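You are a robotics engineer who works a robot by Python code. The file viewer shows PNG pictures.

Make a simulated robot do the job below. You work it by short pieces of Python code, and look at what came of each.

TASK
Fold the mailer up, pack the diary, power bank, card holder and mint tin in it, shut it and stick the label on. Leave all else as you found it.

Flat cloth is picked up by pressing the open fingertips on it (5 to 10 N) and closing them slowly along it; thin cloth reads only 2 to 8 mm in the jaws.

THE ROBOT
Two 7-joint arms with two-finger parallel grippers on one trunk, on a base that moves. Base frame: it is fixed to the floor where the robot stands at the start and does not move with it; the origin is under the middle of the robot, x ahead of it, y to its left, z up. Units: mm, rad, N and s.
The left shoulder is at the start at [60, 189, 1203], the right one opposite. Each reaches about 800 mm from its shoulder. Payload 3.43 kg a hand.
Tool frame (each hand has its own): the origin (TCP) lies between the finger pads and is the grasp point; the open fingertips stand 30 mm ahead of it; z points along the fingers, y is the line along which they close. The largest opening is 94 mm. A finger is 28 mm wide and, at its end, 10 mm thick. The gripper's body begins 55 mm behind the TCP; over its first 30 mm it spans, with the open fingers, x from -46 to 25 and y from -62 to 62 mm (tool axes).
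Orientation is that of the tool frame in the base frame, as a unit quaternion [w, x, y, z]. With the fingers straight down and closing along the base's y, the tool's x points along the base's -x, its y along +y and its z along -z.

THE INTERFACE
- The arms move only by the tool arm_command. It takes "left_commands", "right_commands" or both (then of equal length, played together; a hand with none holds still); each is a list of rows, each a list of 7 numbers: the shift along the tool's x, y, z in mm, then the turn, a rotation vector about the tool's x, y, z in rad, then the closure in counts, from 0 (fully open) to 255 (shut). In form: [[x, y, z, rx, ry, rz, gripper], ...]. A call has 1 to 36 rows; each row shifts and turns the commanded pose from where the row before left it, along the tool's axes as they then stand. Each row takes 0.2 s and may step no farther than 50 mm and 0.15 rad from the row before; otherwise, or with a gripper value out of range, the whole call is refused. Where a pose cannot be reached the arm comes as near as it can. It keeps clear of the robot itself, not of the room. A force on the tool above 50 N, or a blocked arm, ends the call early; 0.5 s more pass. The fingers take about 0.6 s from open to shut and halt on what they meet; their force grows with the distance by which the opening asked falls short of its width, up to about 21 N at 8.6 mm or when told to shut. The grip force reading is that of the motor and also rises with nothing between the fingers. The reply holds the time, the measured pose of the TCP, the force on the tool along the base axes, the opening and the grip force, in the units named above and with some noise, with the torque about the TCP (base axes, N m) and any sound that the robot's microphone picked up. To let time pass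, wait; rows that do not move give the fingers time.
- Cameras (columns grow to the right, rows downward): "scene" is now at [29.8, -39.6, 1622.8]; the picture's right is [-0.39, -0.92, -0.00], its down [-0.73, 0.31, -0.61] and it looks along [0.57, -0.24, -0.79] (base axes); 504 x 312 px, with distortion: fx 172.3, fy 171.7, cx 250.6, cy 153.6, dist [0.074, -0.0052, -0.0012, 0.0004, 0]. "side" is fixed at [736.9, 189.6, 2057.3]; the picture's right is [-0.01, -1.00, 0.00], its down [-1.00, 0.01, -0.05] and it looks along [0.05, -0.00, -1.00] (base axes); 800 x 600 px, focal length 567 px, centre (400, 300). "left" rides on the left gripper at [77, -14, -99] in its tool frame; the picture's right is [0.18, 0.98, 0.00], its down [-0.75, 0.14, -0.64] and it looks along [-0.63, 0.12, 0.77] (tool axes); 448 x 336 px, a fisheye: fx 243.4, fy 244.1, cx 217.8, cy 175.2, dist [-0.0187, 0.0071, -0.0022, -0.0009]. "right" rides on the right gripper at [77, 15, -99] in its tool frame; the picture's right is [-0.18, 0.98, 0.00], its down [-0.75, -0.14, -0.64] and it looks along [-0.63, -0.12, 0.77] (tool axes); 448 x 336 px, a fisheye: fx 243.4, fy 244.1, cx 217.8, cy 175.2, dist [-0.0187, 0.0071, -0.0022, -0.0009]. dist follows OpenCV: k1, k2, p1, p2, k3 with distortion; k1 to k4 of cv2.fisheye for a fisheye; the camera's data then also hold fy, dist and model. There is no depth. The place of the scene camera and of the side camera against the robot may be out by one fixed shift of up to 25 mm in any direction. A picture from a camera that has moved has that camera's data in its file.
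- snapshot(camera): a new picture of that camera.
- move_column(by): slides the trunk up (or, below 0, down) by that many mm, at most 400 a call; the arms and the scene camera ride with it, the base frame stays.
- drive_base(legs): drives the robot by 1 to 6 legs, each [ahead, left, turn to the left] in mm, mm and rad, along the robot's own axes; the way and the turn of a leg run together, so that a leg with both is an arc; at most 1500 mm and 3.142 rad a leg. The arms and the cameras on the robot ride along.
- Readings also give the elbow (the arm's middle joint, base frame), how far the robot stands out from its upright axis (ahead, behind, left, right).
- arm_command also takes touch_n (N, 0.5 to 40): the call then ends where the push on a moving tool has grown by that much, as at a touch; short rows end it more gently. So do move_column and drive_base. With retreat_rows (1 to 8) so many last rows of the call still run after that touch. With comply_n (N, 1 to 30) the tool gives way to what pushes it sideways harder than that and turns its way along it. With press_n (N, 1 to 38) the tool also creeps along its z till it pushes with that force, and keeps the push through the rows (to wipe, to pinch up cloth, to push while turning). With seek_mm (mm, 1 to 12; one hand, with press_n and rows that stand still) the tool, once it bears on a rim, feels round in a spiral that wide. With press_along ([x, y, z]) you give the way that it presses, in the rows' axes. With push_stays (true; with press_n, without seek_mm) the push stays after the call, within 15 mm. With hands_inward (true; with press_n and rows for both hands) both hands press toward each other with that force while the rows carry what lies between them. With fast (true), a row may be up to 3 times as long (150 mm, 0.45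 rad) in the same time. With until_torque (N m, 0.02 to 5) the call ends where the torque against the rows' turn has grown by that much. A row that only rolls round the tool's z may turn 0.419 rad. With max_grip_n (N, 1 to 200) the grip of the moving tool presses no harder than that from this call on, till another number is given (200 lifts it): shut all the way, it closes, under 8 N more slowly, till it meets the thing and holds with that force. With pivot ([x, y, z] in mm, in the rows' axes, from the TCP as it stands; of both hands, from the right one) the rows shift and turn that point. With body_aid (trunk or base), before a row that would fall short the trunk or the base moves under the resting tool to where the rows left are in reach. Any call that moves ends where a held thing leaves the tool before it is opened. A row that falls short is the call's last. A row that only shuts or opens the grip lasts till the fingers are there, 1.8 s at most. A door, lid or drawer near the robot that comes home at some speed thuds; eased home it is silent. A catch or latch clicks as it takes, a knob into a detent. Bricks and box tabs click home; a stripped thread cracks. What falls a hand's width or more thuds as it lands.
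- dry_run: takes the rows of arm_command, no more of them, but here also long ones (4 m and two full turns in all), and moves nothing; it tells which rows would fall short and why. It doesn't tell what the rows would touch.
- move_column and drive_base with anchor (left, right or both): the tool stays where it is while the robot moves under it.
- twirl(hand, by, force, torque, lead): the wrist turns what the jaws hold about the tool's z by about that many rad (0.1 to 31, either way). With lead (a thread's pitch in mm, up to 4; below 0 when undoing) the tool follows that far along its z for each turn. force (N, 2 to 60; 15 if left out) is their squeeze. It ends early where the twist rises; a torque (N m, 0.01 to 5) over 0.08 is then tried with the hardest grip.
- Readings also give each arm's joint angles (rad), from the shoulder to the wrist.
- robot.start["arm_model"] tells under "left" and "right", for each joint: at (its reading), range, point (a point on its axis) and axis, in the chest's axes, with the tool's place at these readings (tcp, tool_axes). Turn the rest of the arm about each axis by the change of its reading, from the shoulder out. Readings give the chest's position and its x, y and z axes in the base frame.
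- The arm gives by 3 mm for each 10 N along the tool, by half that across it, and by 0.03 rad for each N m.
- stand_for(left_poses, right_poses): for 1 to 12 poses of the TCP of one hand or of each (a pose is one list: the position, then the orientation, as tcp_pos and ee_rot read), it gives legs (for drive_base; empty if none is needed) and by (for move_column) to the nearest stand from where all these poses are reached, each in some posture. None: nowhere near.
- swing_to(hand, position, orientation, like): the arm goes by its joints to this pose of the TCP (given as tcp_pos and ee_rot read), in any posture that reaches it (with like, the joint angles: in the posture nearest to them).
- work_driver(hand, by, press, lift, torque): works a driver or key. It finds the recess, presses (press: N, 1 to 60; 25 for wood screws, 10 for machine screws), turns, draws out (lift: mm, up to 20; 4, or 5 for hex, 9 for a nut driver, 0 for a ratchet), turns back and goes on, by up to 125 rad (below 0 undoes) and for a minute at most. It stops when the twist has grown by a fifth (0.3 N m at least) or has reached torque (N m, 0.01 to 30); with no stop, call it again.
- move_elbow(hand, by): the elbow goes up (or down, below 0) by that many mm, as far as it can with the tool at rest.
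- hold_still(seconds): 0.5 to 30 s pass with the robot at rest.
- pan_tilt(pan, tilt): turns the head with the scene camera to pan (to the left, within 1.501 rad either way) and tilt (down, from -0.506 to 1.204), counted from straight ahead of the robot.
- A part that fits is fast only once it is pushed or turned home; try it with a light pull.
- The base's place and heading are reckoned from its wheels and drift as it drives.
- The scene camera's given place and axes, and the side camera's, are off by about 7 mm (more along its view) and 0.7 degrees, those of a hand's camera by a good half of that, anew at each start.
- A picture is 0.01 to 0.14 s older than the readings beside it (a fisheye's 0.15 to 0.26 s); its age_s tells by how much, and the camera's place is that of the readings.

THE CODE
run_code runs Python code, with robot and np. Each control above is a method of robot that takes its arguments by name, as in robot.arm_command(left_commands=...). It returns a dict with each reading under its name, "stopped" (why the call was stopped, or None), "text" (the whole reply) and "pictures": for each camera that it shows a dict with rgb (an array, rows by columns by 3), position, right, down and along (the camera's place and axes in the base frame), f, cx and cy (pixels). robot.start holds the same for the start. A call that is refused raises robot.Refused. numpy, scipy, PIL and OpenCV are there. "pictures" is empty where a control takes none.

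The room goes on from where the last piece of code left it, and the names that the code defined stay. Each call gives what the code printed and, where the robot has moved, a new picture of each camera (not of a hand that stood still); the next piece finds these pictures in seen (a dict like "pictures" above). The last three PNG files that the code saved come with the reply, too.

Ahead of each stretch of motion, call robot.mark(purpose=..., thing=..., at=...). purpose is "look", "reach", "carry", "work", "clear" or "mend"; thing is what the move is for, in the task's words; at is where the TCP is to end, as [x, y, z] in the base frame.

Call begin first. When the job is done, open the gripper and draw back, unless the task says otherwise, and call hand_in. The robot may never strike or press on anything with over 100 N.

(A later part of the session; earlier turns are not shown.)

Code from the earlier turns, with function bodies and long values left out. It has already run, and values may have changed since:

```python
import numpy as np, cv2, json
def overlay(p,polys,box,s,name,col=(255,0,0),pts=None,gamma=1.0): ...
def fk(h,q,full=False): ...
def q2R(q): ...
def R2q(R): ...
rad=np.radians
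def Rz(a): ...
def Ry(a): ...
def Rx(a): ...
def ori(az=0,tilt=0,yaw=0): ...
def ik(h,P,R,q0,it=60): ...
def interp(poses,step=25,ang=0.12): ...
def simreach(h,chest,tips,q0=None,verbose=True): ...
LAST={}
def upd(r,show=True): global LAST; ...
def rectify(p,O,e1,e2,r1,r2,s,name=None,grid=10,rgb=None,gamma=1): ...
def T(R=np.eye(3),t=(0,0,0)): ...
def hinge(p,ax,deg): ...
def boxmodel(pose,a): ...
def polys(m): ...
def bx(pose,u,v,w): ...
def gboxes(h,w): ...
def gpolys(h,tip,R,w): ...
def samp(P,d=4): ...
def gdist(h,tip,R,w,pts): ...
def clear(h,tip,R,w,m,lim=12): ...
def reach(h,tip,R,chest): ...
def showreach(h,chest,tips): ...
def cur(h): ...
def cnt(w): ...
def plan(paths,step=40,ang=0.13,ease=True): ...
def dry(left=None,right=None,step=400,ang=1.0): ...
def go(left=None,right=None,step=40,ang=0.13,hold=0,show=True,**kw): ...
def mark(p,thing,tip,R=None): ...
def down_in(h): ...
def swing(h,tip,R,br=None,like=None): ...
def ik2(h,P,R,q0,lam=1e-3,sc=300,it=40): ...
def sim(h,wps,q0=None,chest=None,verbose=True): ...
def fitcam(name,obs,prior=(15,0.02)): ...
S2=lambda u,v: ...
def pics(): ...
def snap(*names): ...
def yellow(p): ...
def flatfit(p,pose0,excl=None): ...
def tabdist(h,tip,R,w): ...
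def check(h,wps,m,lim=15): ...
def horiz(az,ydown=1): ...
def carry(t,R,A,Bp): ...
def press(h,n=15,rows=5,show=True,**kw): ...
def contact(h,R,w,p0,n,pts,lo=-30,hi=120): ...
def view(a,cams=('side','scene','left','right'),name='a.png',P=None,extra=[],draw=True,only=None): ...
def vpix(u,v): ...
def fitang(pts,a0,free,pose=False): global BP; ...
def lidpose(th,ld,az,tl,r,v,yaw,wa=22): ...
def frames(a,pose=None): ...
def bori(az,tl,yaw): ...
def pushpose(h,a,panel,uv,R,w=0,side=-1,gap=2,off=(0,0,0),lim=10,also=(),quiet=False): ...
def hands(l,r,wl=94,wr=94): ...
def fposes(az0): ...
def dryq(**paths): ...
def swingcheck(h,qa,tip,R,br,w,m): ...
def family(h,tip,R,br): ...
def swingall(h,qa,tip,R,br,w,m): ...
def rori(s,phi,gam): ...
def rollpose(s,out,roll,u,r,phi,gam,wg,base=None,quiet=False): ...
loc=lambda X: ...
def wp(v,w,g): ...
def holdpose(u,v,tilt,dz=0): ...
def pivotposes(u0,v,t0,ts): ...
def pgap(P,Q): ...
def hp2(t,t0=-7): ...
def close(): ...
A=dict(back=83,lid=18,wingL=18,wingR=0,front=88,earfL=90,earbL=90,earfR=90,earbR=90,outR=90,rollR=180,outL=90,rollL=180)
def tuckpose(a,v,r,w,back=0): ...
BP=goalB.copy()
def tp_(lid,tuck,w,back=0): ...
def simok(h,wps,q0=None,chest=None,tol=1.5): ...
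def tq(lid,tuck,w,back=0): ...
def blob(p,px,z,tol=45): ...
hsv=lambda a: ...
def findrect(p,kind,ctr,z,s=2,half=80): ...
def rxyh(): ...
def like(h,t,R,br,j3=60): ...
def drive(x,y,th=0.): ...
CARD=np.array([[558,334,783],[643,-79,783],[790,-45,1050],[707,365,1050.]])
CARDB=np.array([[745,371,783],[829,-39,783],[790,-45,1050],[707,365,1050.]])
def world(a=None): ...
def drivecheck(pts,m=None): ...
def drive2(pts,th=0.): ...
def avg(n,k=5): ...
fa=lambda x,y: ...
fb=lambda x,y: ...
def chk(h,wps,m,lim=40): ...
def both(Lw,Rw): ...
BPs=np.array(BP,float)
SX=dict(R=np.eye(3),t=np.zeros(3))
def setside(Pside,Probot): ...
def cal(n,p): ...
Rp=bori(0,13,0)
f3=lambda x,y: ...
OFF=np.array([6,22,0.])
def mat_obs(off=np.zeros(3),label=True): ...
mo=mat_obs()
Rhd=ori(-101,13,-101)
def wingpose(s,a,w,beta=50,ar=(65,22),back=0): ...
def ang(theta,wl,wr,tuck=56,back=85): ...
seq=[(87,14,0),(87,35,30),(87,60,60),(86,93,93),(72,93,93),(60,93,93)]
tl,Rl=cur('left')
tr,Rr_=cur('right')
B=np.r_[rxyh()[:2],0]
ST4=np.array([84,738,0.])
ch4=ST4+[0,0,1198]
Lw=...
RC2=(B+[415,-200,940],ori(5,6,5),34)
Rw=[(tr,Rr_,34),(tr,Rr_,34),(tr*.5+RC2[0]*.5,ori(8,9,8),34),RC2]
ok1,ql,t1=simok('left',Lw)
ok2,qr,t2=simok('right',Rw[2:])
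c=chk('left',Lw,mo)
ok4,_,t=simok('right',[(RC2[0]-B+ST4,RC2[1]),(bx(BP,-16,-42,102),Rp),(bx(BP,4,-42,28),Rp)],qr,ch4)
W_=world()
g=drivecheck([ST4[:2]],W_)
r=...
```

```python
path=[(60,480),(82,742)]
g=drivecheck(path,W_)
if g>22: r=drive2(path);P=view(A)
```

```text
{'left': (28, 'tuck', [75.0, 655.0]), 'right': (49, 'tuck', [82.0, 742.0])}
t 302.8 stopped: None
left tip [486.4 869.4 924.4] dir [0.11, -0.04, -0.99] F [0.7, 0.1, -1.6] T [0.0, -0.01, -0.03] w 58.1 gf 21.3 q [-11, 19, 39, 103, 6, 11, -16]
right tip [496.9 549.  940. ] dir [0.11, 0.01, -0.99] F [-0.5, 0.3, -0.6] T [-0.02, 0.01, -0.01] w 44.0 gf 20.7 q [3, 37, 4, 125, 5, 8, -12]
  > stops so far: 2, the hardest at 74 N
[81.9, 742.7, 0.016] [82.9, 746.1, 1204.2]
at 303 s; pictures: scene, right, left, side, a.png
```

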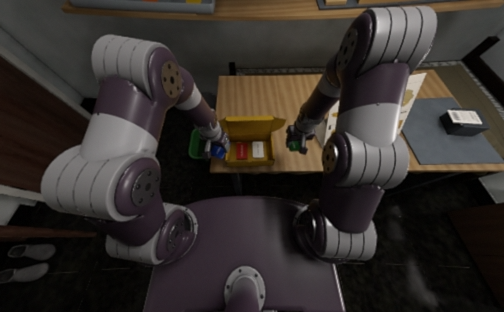

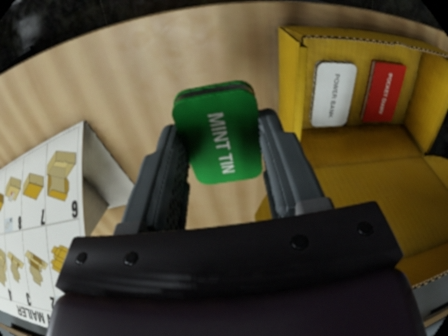

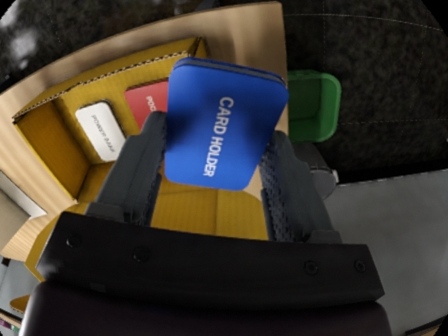

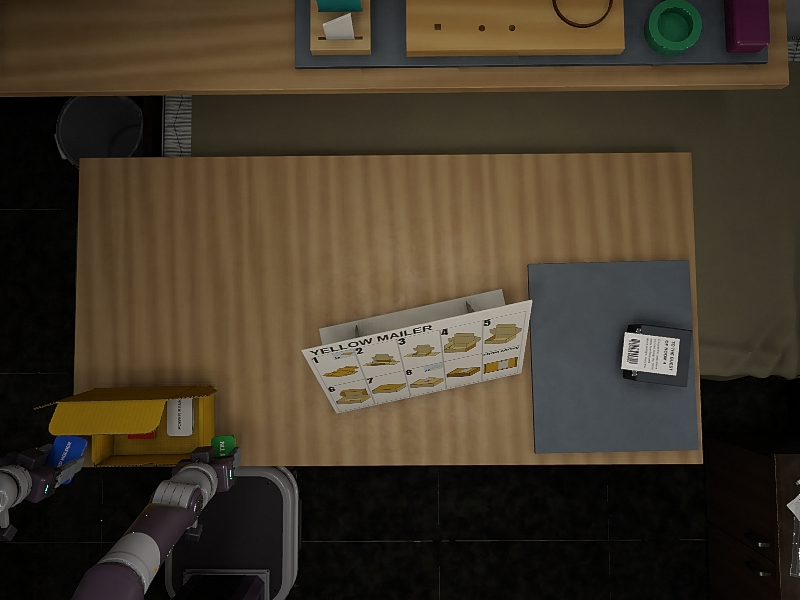

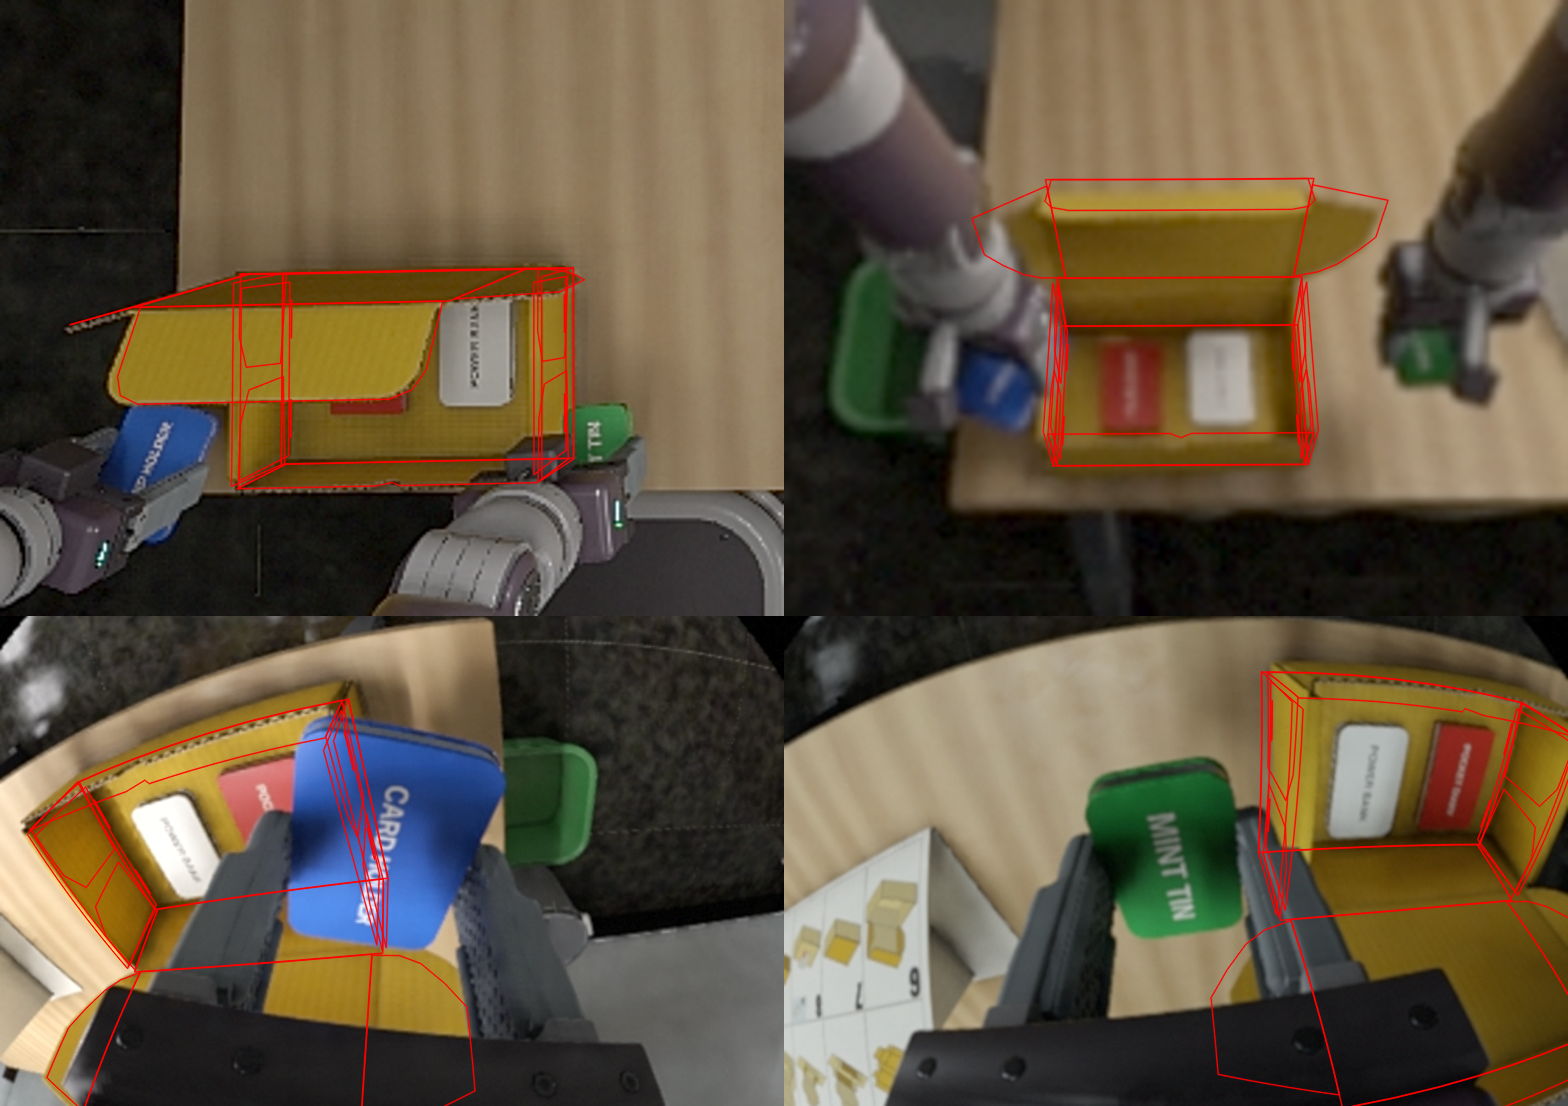

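```python
a=fitang([('floor',1,352,683),('front',6,33,822),('back',3,131,963),('floor',0,1275,663),('front',6,1310,682),('back',2,1522,894),('wingR',5,1379,208),('floor',0,1304,474),('lid',3,1305,187),('lid',2,1040,187)],A,[],pose=True)
setside(BPs,BP);P=view(A)
for cn in('right','scene','left'):
    for k,v in(('red',42),('white',-42)):
        try: f=findrect(P[cn],k,bx(BP,5,v,0),802,half=62);print(cn,k,loc(np.r_[f[0],802]),f[1:])
        except Exception as e: print(cn,k,'-')
```

```text
{} pose [532.8 738.2 783.    0.9] res [1.8 4.6 4.  3.9 0.7 2.7 0.6 1.5 0.4 1.7]
right red [ 2.7 40.8 19. ] (88.6, 57.7, 1.5)
right white [ 11.2 -44.4  19. ] (91.5, 54.5, 0.0)
scene red [ 2.7 36.5 19. ] (86.5, 68.0, 0.0)
scene white [ 12.  -46.4  19. ] (94.0, 58.5, 0.0)
left red [-16.7  30.6  19. ] (100.5, 81.0, -90.0)
left white [ 12.4 -40.9  19. ] (96.0, 57.4, 2.0)
at 303 s; pictures: a.png
```

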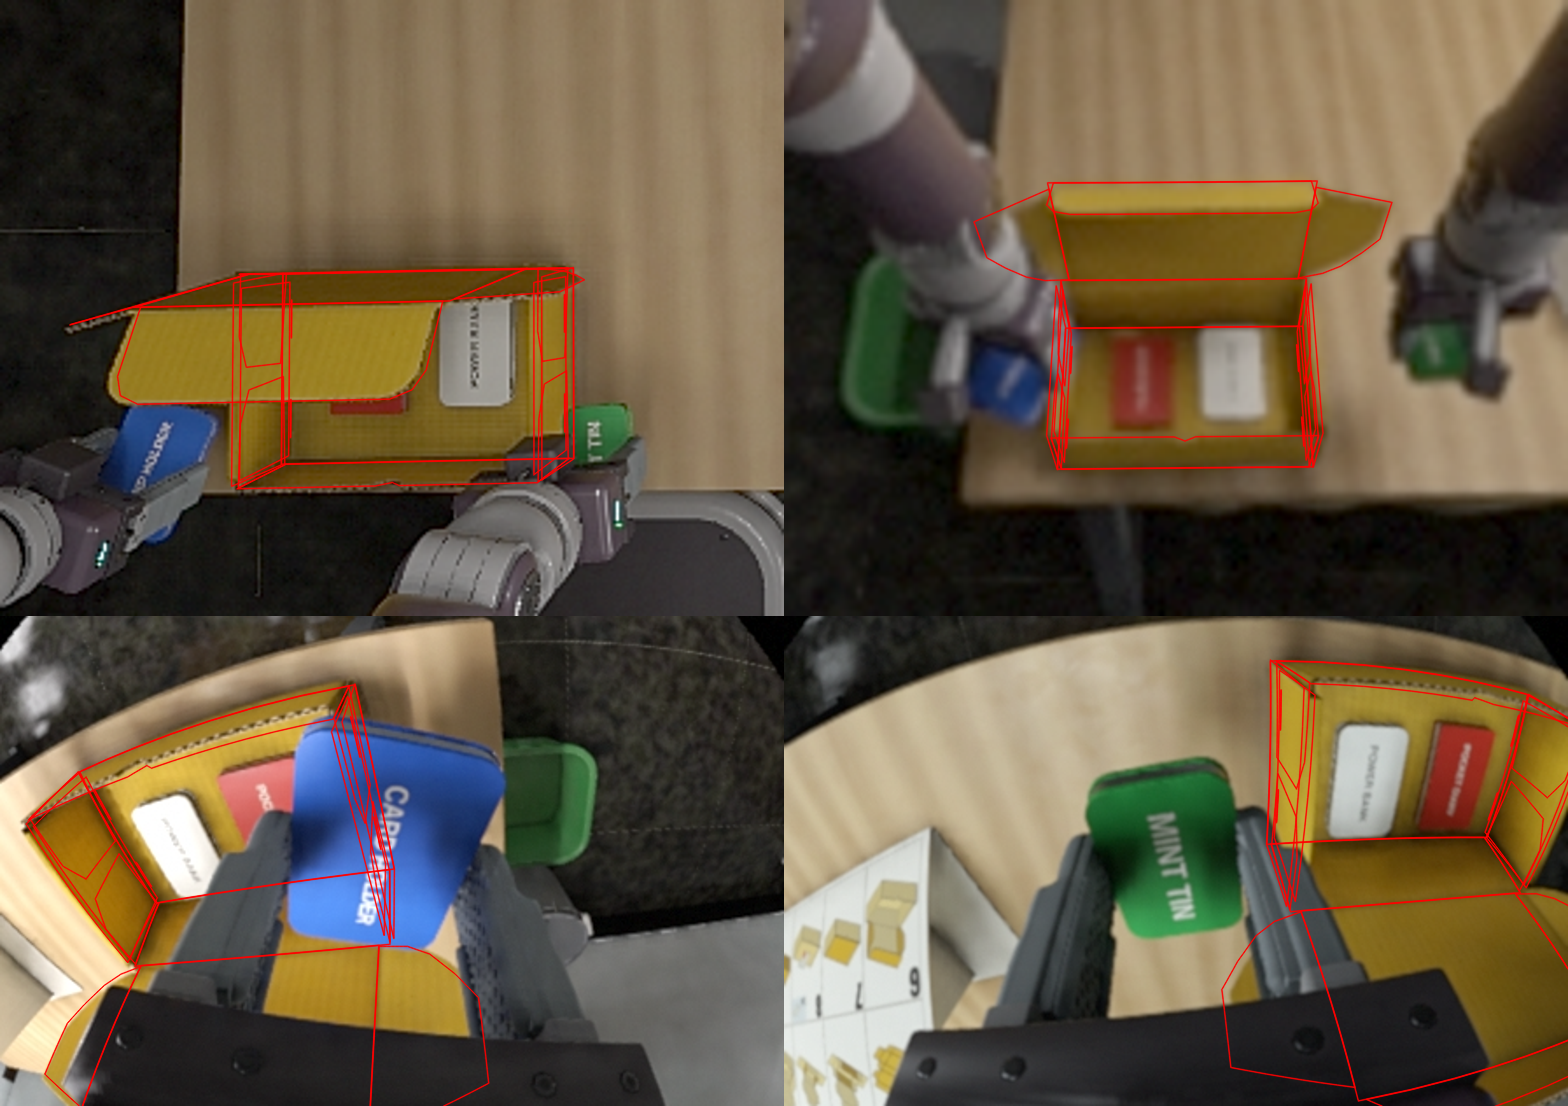

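```python
A['front']=86.5;m1=boxmodel(BP,A);nf={k:v for k,v in m1.items() if k!='floor'}
Rp=bori(0,13,0);pl=bx(BP,5,41,25.5)
Lw=[(bx(BP,-35,80,128),bori(-8,11,-8),46,35),(bx(BP,-13,43,102),Rp,46,28),(bx(BP,0,41,52),Rp,46,25),(pl+[0,0,6],Rp,46,12)]
tr,Rr_=cur('right');Rwait=bx(BP,-50,-150,140);Rw=[(tr+(Rwait-tr)*f,bori(4-4*f,6+3*f,4-4*f),34) for f in(.3,.6,.85,1)]
ok1,ql,t1=simok('left',Lw);ok2,qr,t2=simok('right',Rw);print(t1,t2)
c=min(chk('left',[w[:2]+(59,) for w in Lw],nf,25),chk('right',Rw,m1,25));g=both(Lw,Rw)
if ok1 and ok2 and c>7 and g>25:
    mark('carry','card holder, into the mailer',pl,Rp)
    r=go(left=Lw,right=Rw,show=False)
    if not r['stopped']: r=go(left=[(pl+[0,0,-5],Rp,46,2.5)],touch_n=3.5)
    print(loc(cur('left')[0]));P=view(A,cams=('left','right'),draw=False)
```

```text
[497, 818, 911] [-20, 20, 46, 96, -18, 8, 31] miss 0 margin 38 minj6 7
   [519, 781, 885] [-26, 22, 56, 79, -27, 13, 53] miss 0 margin 38 minj6 9
   [532, 779, 835] [-25, 32, 58, 69, -31, 11, 56] miss 0 margin 37 minj6 11
   [537, 779, 814] [-25, 36, 58, 64, -32, 11, 57] miss 0 margin 37 minj6 11
    [493, 561, 935] [0, 38, 5, 125, 5, 6, -9] miss 0 margin 22 minj6 6
   [490, 572, 930] [-2, 38, 5, 126, 3, 3, -3] miss 0 margin 21 minj6 3
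   [487, 582, 926] [-4, 35, 12, 123, -11, 1, 13] miss 0 margin 20 minj6 1
   [485, 587, 923] [-5, 29, 24, 117, -16, 2, 20] miss 0 margin 30 minj6 2

  left {'tuck': (16, 'body2', [522, 781, 872]), 'inL': (24, 'fin+', [537, 779, 814])}
  right {}
  hands 96
t 307.0 stopped: None
left tip [536.1 780.3 803.2] dir [0.23, 0.01, -0.97] F [0.2, 0.5, -0.5] T [0.02, -0.01, -0.03] w 58.1 gf 21.2 q [-25, 38, 59, 62, -34, 10, 59]
right tip [484.7 587.2 923.4] dir [0.15, 0.0, -0.99] F [0.1, 0.8, -0.5] T [0.01, 0.01, 0.0] w 44.0 gf 20.8 q [-5, 45, -7, 135, 24, -2, -19]
  > left joints allow a turn about the tool's z of: [5.585, -2.269]
  > stops so far: 2, the hardest at 74 N
[ 4.  42.  20.2]
at 307 s; pictures: scene, right, left, side, a.png
```

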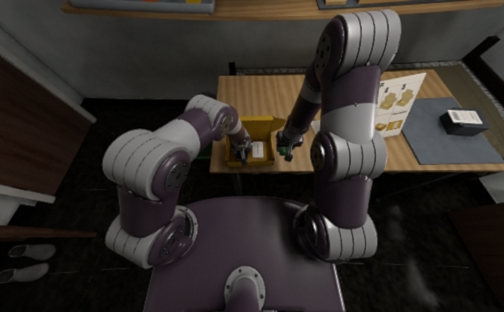

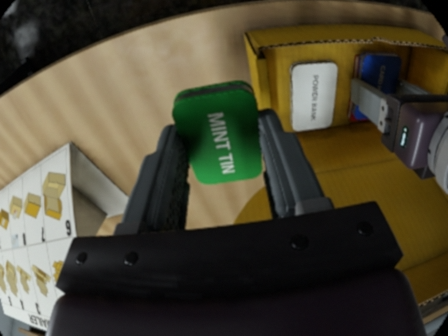

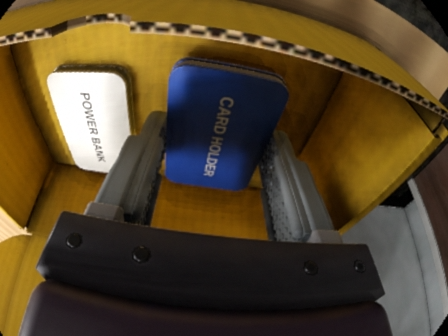

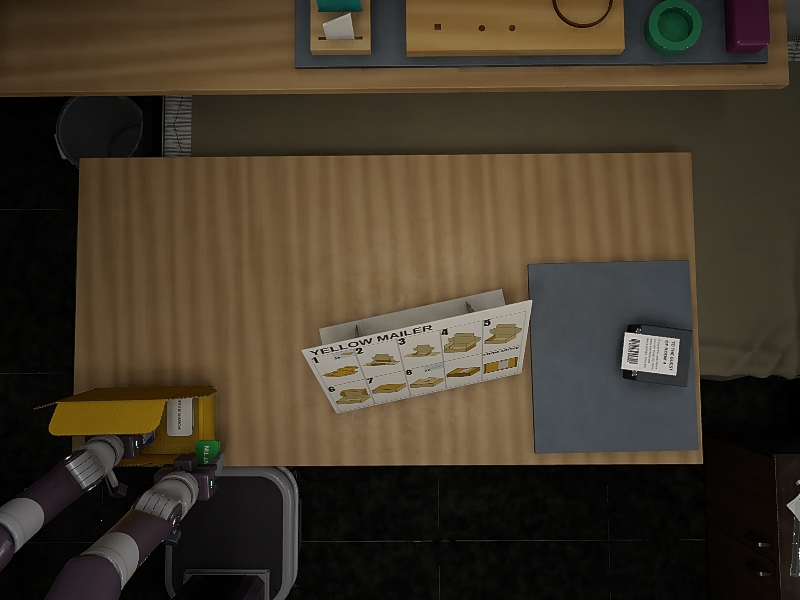

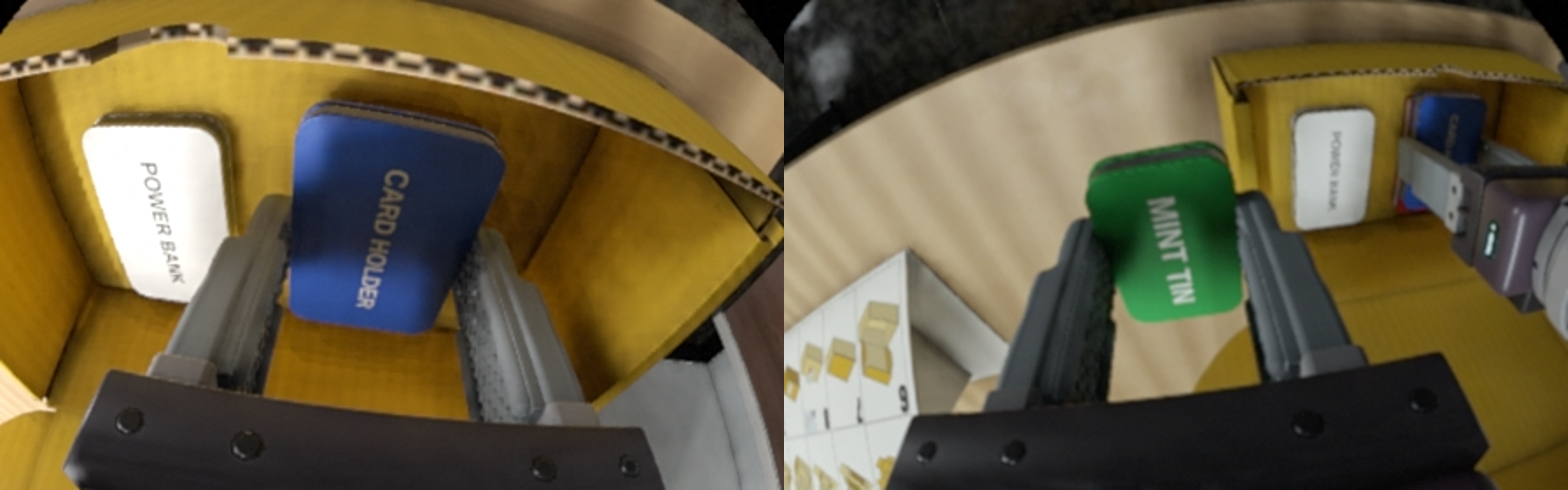

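```python
tl,Rl=cur('left')
r=go(left=[(tl+[0,0,-8],Rp,46,2)],touch_n=3.)
print(loc(cur('left')[0]))
tl,Rl=cur('left');tr,Rr_=cur('right')
Rq=bori(0,13,0);pr=bx(BP,13,-44,20)
LO=(bx(BP,-55,215,160),bori(-70,10,-55),60)
Lw=[(tl,Rp,69),(bx(BP,-1,42,50),Rp,69,20),(bx(BP,-15,45,104),Rp,69,30),(bx(BP,-50,120,145),bori(-30,8,-25),65,35),LO,LO,LO]
Rh=(tr,Rr_,34)
Rw=[Rh,Rh,Rh,(bx(BP,-42,-112,130),bori(0,12,0),34,30),(bx(BP,-12,-46,102),Rq,34,28),(bx(BP,6,-44,50),Rq,34,25),(pr+[0,0,5],Rq,34,12)]
ok1,ql,t1=simok('left',Lw[1:5]);ok2,qr,t2=simok('right',Rw[3:]);print(t1,t2)
c=min(chk('left',Lw,nf,20),chk('right',[w[:2]+(46,) for w in Rw],nf,20));g=both(Lw,Rw)
pre=wingpose(1,ang(87,14,0),60,back=70);print(loc(pre[0]));swingall('left',ql,pre[0],pre[1],'out',60,m1)
```

```text
t 308.1 stopped: stopped in row 3 (left hand): the force on the tool changed by as much as was asked; the commanded pose now lies on the row's line, as far along as the tool got
left tip [536.3 778.5 801.9] dir [0.22, -0.0, -0.97] F [-0.1, -0.3, 0.5] T [0.01, 0.01, -0.03] w 58.1 gf 20.8 q [-25, 38, 59, 63, -34, 10, 58]
right tip [484.7 587.2 923.4] dir [0.15, 0.0, -0.99] F [-0.4, 0.5, -0.3] T [0.03, -0.01, -0.01] w 44.0 gf 20.0 q [-5, 45, -7, 135, 24, -2, -19]
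  > left joints allow a turn about the tool's z of: [5.585, -2.269]
  > stops so far: 2, the hardest at 74 N
  > stopped in row 3 (left hand): the force on the tool changed by as much as was asked; the commanded pose now lies on the row's line, as far along as the tool got
[ 4.2 40.3 18.9]
   [531, 780, 833] [-25, 32, 59, 69, -32, 11, 57] miss 0 margin 36 minj6 10
   [517, 783, 887] [-25, 21, 56, 80, -28, 12, 53] miss 0 margin 37 minj6 11
   [481, 857, 928] [-11, 19, 38, 106, 15, 9, -27] miss 0 margin 37 minj6 5
   [474, 952, 943] [10, 9, 52, 95, 24, 24, -86] miss 0 margin 27 minj6 10
    [493, 626, 913] [-13, 46, -4, 132, 22, -6, -10] miss 0 margin 13 minj6 3
   [522, 692, 885] [-22, 58, -12, 124, 64, -5, -43] miss 0 margin 14 minj6 5
   [539, 694, 833] [-22, 67, -10, 115, 48, -6, -28] miss 0 margin 15 minj6 5
   [546, 694, 808] [-21, 71, -9, 111, 44, -6, -24] miss 0 margin 16 minj6 6

  left {'inL': (18, 'fin+', [531, 780, 833]), 'tuck': (17, 'body2', [517, 783, 887])}
  right {'tuck': (12, 'wrist', [546, 694, 808])}
  hands 82
[ 57.7 177.6 180.7]
[  22   21   94   13 -125  -70   53] [ 97  98  83  81  92 101 101  90  58  16  30]
[  22   22   80   34 -122  -66   46] [ 97 102  90  82  85  91  92  79  50  12  30]
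[  22   30   56   60 -118  -61   36] [ 97 104  98  87  83  83  82  66  41   7  30]
[  22   50   14   93 -112  -56   25] [ 97 106 104  95  87  83  80  62  38   4  30]
at 308 s; pictures: scene, side
```

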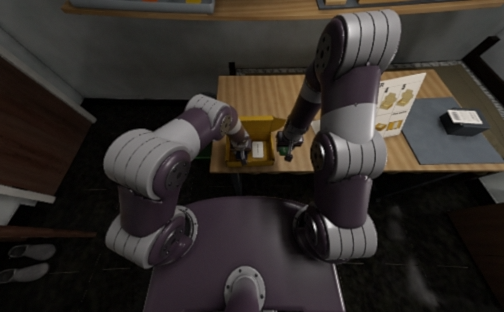

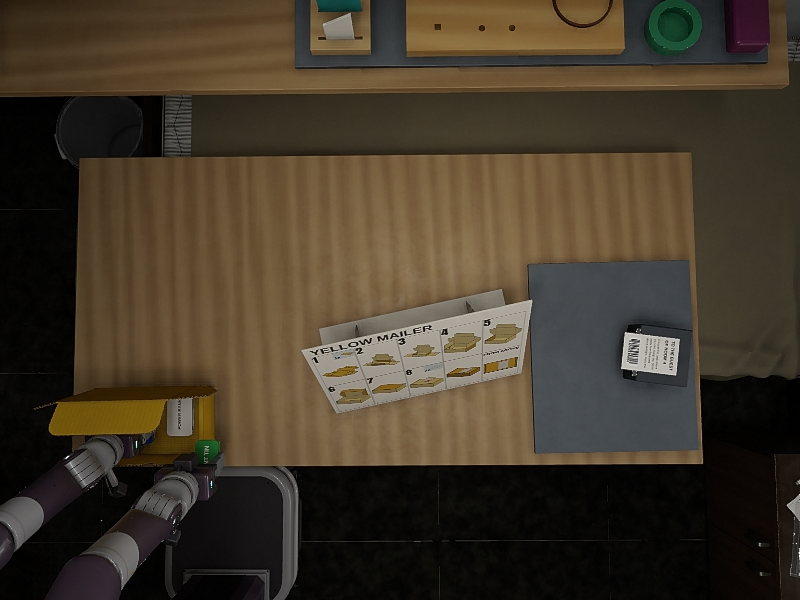

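```python
Rq=bori(0,15,0);pr=bx(BP,14,-44,20)
LO=(bx(BP,-45,250,180),bori(-75,12,-55),60)
Lw=[(tl,Rp,69),(bx(BP,-1,42,50),Rp,69,20),(bx(BP,-15,45,104),Rp,69,30),(bx(BP,-50,130,150),bori(-35,8,-25),65,35),LO,LO,LO]
Rw=[Rh,Rh,Rh,(bx(BP,-42,-112,130),bori(0,15,0),34,30),(bx(BP,-12,-46,102),Rq,34,28),(bx(BP,6,-44,50),Rq,34,25),(pr+[0,0,5],Rq,34,12)]
ok1,ql,t1=simok('left',Lw[1:5]);ok2,qr,t2=simok('right',Rw[3:]);print(t1,t2)
c=min(chk('left',Lw,nf,20),chk('right',[w[:2]+(46,) for w in Rw],nf,20));g=both(Lw,Rw)
if ok1 and ok2 and c>7 and g>20:
    mark('carry','mint tin, into the mailer',pr,Rq)
    r=go(left=Lw,right=Rw,show=False)
    if not r['stopped']: r=go(right=[(pr+[0,0,-8],Rq,34,2.2)],touch_n=3.)
    print(loc(cur('right')[0]));P=view(A,cams=('left','right'),draw=False)
```

```text
[531, 780, 833] [-25, 32, 59, 69, -32, 11, 57] miss 0 margin 36 minj6 10
   [517, 783, 887] [-25, 21, 56, 80, -28, 12, 53] miss 0 margin 37 minj6 11
   [481, 867, 933] [-9, 17, 40, 105, 17, 11, -32] miss 0 margin 35 minj6 5
   [484, 987, 963] [17, 10, 48, 93, 23, 31, -91] miss 0 margin 24 minj6 12
    [493, 626, 913] [-13, 44, -1, 133, 15, -12, -3] miss 0 margin 13 minj6 4
   [522, 692, 885] [-23, 55, -7, 124, 44, -8, -23] miss 0 margin 15 minj6 8
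   [539, 694, 833] [-22, 64, -5, 114, 36, -9, -15] miss 0 margin 20 minj6 8
   [547, 694, 808] [-22, 69, -4, 110, 34, -9, -14] miss 0 margin 21 minj6 9

  left {'inL': (18, 'fin+', [531, 780, 833]), 'tuck': (17, 'body2', [517, 783, 887])}
  right {'tuck': (18, 'wrist', [547, 694, 808])}
  hands 82
t 314.6 stopped: stopped in row 5 (right hand): the force on the tool changed by as much as was asked; the commanded pose now lies on the row's line, as far along as the tool got
left tip [483.9 987.8 960.8] dir [0.06, -0.2, -0.98] F [-0.6, -0.2, -0.1] T [0.01, 0.01, -0.04] w 60.1 gf 0.0 q [16, 10, 48, 92, 23, 31, -91]
right tip [545.4 693.  801.5] dir [0.26, 0.0, -0.97] F [-0.3, 0.6, -0.3] T [-0.01, 0.01, 0.02] w 44.0 gf 20.3 q [-21, 68, -2, 109, 32, -10, -11]
  > right joints allow a turn about the tool's z of: [5.411, -2.793]
  > stops so far: 2, the hardest at 74 N
  > stopped in row 5 (right hand): the force on the tool changed by as much as was asked; the commanded pose now lies on the row's line, as far along as the tool got
[ 11.9 -45.3  18.5]
at 315 s; pictures: scene, right, left, side, a.png
```

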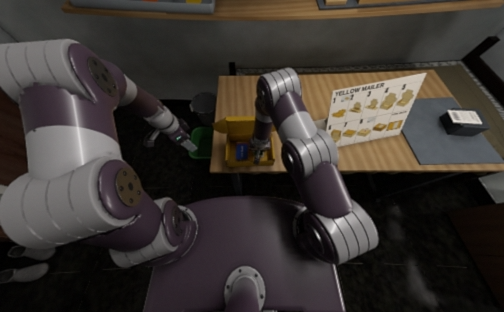

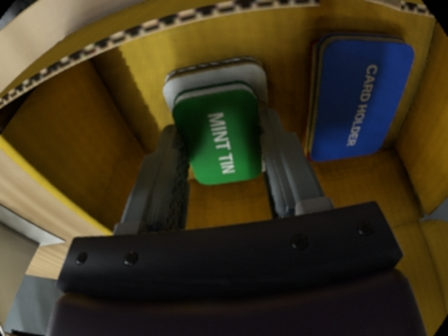

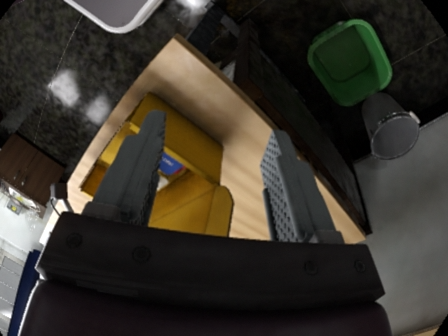

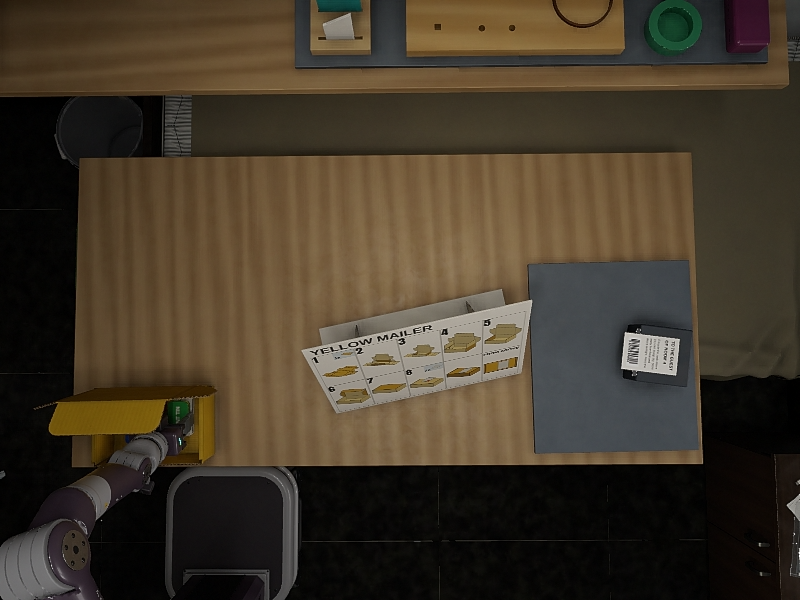

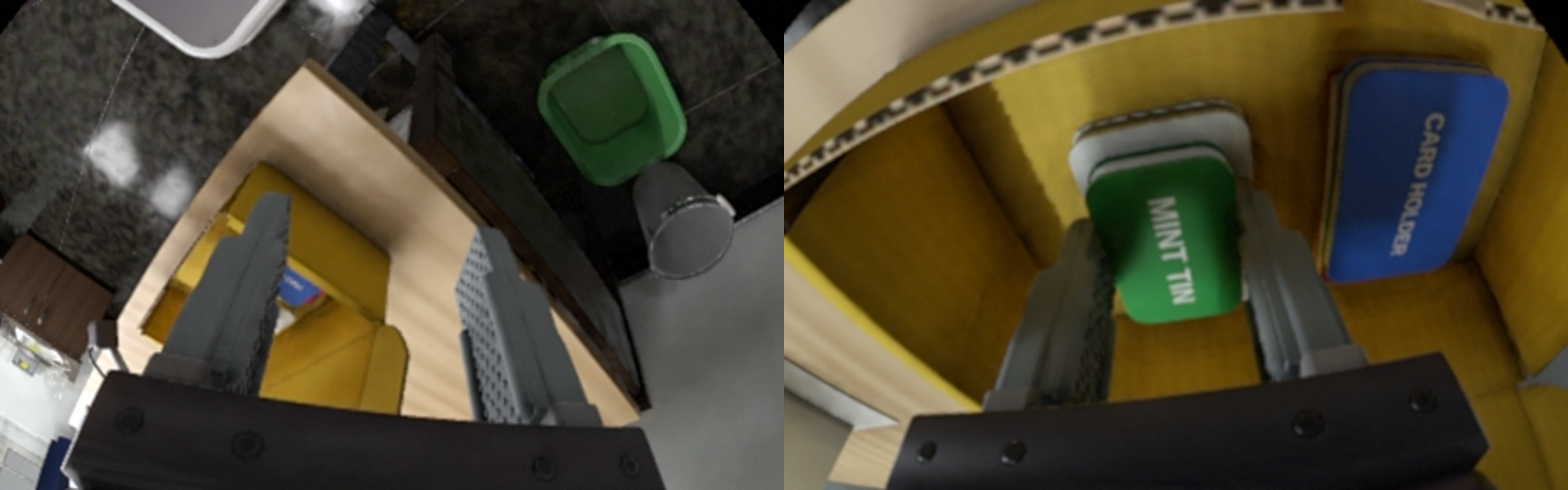

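```python
tr,Rr_=cur('right')
def side2rob(X): return (np.array(X,float)@SX['R'].T)+SX['t']
W_=world();W_['card']=side2rob(CARD);W_['cardb']=side2rob(CARDB);print(W_['card'].round());W_.pop('floor')
a0=ang(87,14,0);preR=wingpose(-1,a0,44,back=70);print(loc(preR[0]),preR[1].round(2))
Rw=[(tr+[0,0,1.5],Rq,34,2),(tr+[0,0,1.5],Rq,56),(bx(BP,4,-45,52),Rq,56,20),(bx(BP,-14,-48,104),Rq,56,30),(bx(BP,-45,-125,150),bori(15,26,20),50,35),(bx(BP,-10,-200,185),bori(50,38,55),44,35),(bx(BP,55,-212,205),bori(82,48,84),44,35),preR+(25,)]
ok,qr,t=simok('right',Rw[2:]);print(t);c=chk('right',Rw,W_,60)
preL=wingpose(1,a0,60,back=100);ql=np.array(LAST['left_joint angles']);swingall('left',ql,preL[0],preL[1],'out',60,m1)
```

```text
[[ 550.  351.  783.]
 [ 640.  -61.  783.]
 [ 786.  -25. 1050.]
 [ 699.  384. 1050.]]
[  76.  -179.6  181.6] [[ 0.1 -1.   0. ]
 [-0.6 -0.   0.8]
 [-0.8 -0.1 -0.6]]
   [538, 693, 835] [-22, 63, -3, 114, 34, -9, -13] miss 0 margin 23 minj6 9
   [520, 690, 887] [-22, 54, -5, 124, 41, -8, -20] miss 0 margin 21 minj6 8
   [490, 612, 933] [-6, 39, 5, 140, -9, -30, -6] miss 0 margin 7 minj6 10
   [526, 538, 968] [25, 45, -5, 130, -88, -37, 11] miss 0 margin 7 minj6 31
   [591, 527, 988] [26, 65, -15, 94, -129, -66, 35] miss 0 margin 11 minj6 38
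   [612, 560, 965] [21, 73, -15, 85, -129, -70, 34] miss 0 margin 11 minj6 67

  right {'front': (44, 'cam', [545, 693, 803]), 'back': (51, 'tip+', [545, 693, 803]), 'lid': (45, 'body', [545, 693, 803]), 'tuck': (20, 'body2', [529, 692, 861]), 'earfR': (23, 'fin-', [545, 693, 803]), 'earbR': (23, 'fin-', [545, 693, 803]), 'wingR': (23, 'tip+', [612, 560, 965]), 'outR': (27, 'fin-', [545, 693, 803]), 'inR': (21, 'fin-', [545, 693, 803]), 'card': (39, 'cam', [612, 560, 965]), 'cardb': (48, 'wrist', [612, 560, 965])}
[  25   18   95   14 -127  -73   53] [110 127 122 132 143 147 142 128  90  40  47]
[  25   19   80   35 -124  -68   46] [110 130 125 129 135 137 132 117  83  38  47]
[  25   27   56   61 -120  -63   37] [110 133 129 129 130 128 123 106  73  36  47]
[  25   47   13   93 -116  -58   27] [110 135 134 132 130 127 120 103  69  35  47]
at 315 s; pictures: none, as the robot has not moved
```

```python
mark('reach','right wing of the lid',*wingpose(-1,a0,44)[:2])
r=go(right=Rw)
if not r['stopped']:
    mark('reach','left wing of the lid',*wingpose(1,a0,44)[:2])
    swing('left',preL[0],preL[1],like=like('left',preL[0],preL[1],'out',50))
A.update(back=85,lid=8)
P=view(A)
```

```text
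t 320.2 stopped: None
left tip [484.4 987.5 961.5] dir [0.06, -0.2, -0.98] F [-0.6, -0.4, 0.6] T [-0.03, -0.02, -0.03] w 60.1 gf 0.1 q [16, 10, 48, 92, 23, 31, -91]
right tip [614.2 561.1 963.6] dir [0.02, 0.76, -0.64] F [0.4, -0.1, -0.5] T [0.01, 0.02, -0.02] w 44.4 gf 0.1 q [22, 71, -12, 84, -129, -69, 34]
  > right joints allow a turn about the tool's z of: [2.269, -3.491]
  > stops so far: 2, the hardest at 74 N
t 323.2 stopped: None
left tip [580.6 938.1 982.6] dir [0.23, -0.74, -0.63] F [0.0, -1.0, 0.3] T [-0.01, 0.04, 0.0] w 60.1 gf 0.1 q [24, 31, 47, 68, -119, -62, 35]
right tip [614.1 561.6 963.7] dir [0.02, 0.76, -0.64] F [-0.1, -0.9, 0.5] T [-0.03, 0.0, -0.01] w 44.4 gf 0.0 q [22, 70, -12, 84, -129, -69, 34]
  > stops so far: 2, the hardest at 74 N
at 323 s; pictures: scene, right, left, side, a.png
```

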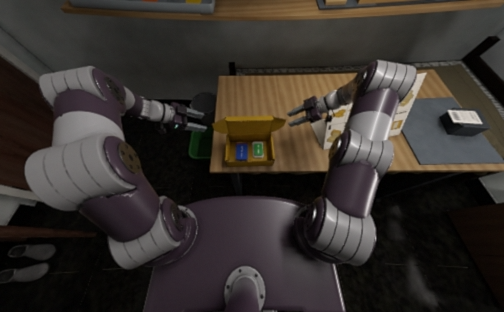

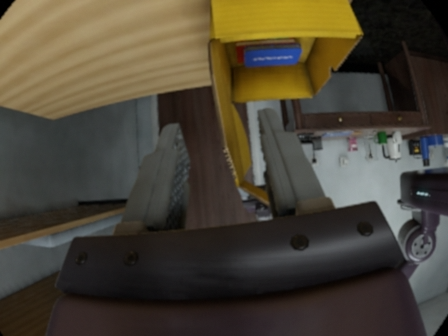

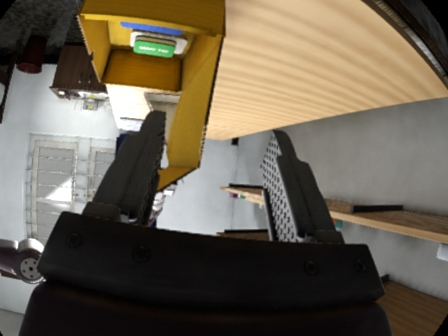

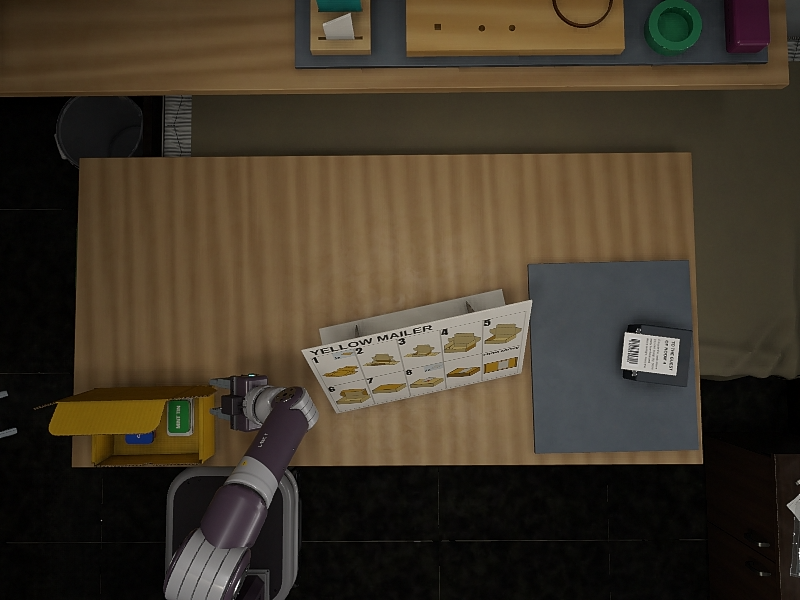

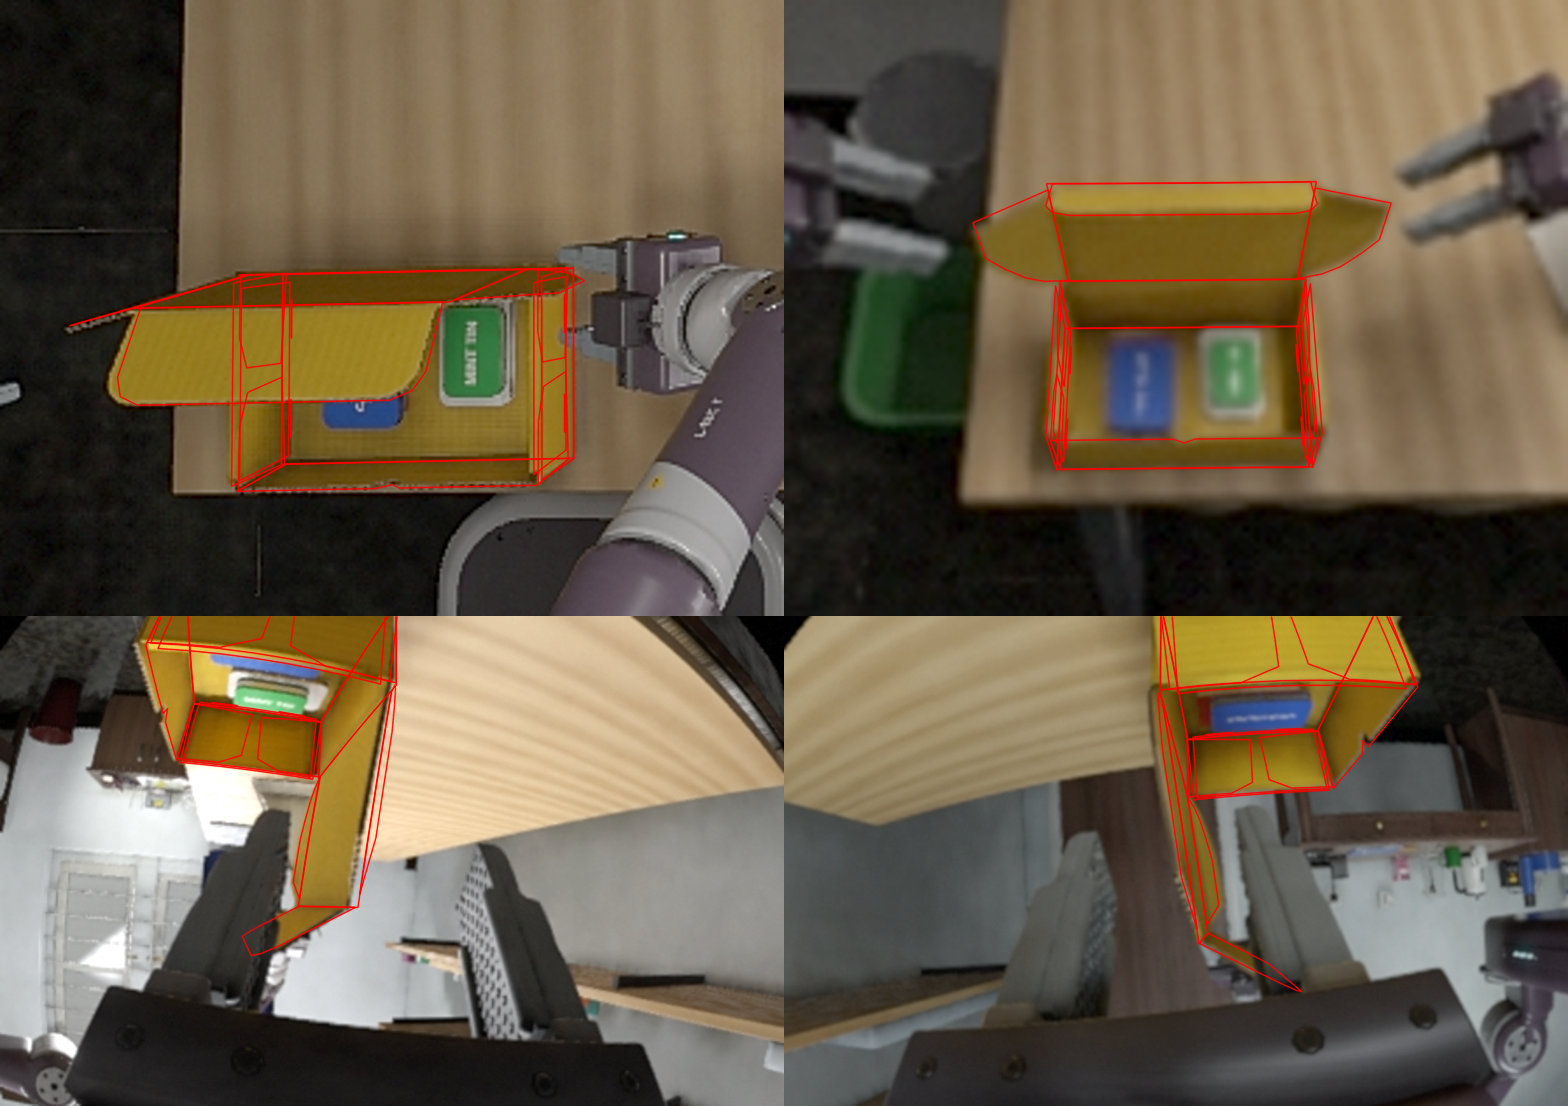

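```python
seq=[(87,14,0),(87,25,18),(87,40,37),(87,55,55),(87,70,70),(87,82,82),(86,94,94),(78,94,94),(69,94,94),(60,94,94)]
WL=[wingpose(1,ang(*k),0) for k in seq];WR=[wingpose(-1,ang(*k),0) for k in seq]
for h,W in(('left',WL),('right',WR)): print(simok(h,W[::2]+W[-1:])[2])
dryq(left=[WL[i] for i in(0,3,6,9)],right=[WR[i] for i in(0,3,6,9)])
```

```text
[604, 865, 919] [14, 40, 50, 62, -109, -55, 32] miss 0 margin 45 minj6 55
   [595, 861, 919] [11, 22, 68, 72, -72, -44, 18] miss 0 margin 27 minj6 44
   [588, 852, 919] [-6, 7, 85, 75, -16, -41, 3] miss 0 margin 10 minj6 41
   [585, 842, 918] [-23, 10, 84, 74, 34, -43, -8] miss 0 margin 8 minj6 41
   [568, 842, 908] [-28, 21, 94, 63, 33, -69, 0] miss 0 margin 1 minj6 47
   [560, 842, 900] [-31, 32, 95, 54, 35, -81, 3] miss 0 margin 0 minj6 72

   [613, 613, 920] [15, 74, -10, 84, -123, -63, 31] miss 0 margin 14 minj6 63
   [600, 617, 919] [14, 60, 1, 114, -70, -50, 4] miss 0 margin 16 minj6 49
   [592, 627, 919] [-1, 55, 10, 126, -17, -63, -5] miss 0 margin 21 minj6 50
   [589, 636, 918] [-19, 55, 10, 126, 19, -65, 5] miss 0 margin 20 minj6 64
   [571, 635, 908] [-23, 67, 18, 120, 24, -94, 12] miss 0 margin 21 minj6 69
   [564, 635, 900] [-24, 75, 20, 114, 27, -106, 15] miss 0 margin 9 minj6 97

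19 every row is in reach
at 323 s; pictures: scene, side
```

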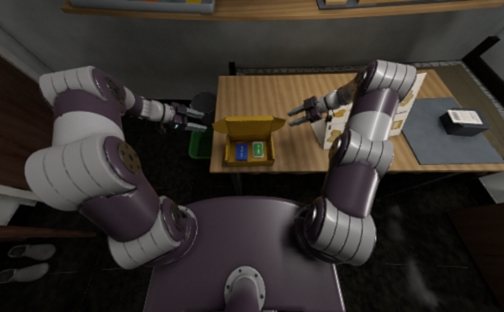

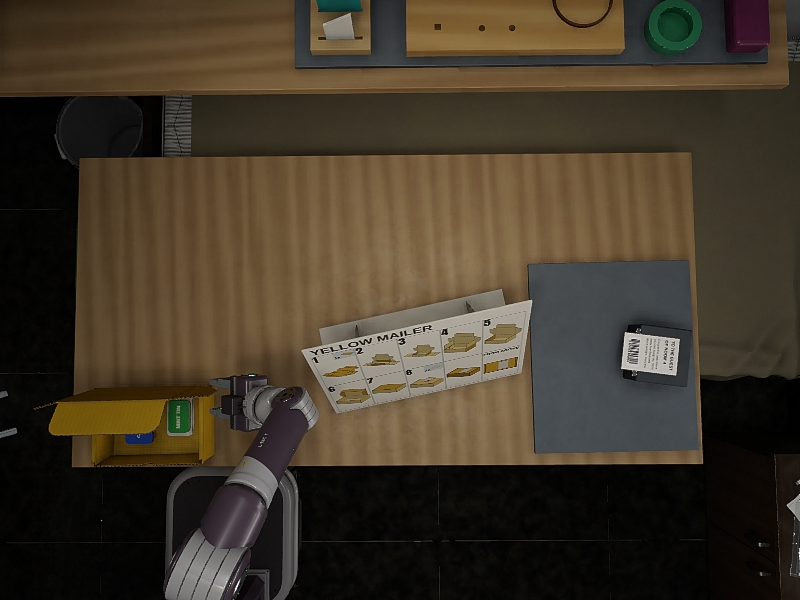

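```python
Lw=[wingpose(1,a0,40,back=35)+(25,),wingpose(1,a0,34)+(16,),wingpose(1,a0,16),wingpose(1,a0,0)]
Rw=[wingpose(-1,a0,40,back=30)+(25,),wingpose(-1,a0,34)+(16,),wingpose(-1,a0,16),wingpose(-1,a0,0)]
mark('reach','wings of the lid',*Lw[-1][:2])
r=go(left=Lw,right=Rw,hold=4,max_grip_n=14)
P=view(A,only=('wing','lid','tuck','back'))
```

```text
t 327.2 stopped: None
left tip [605.  864.1 919.5] dir [0.23, -0.74, -0.63] F [0.0, -2.6, -0.2] T [0.0, -0.02, 0.04] w 6.6 gf 18.6 q [13, 40, 49, 62, -108, -55, 31]
right tip [614.3 611.9 920.9] dir [0.02, 0.77, -0.64] F [0.6, 1.6, 1.6] T [0.03, -0.05, -0.04] w 7.0 gf 17.0 q [16, 73, -9, 85, -123, -63, 30]
  > left joints allow a turn about the tool's z of: [3.84, -2.618]
  > right joints allow a turn about the tool's z of: [2.443, -3.491]
  > stops so far: 2, the hardest at 74 N
at 327 s; pictures: scene, right, left, side, a.png
```

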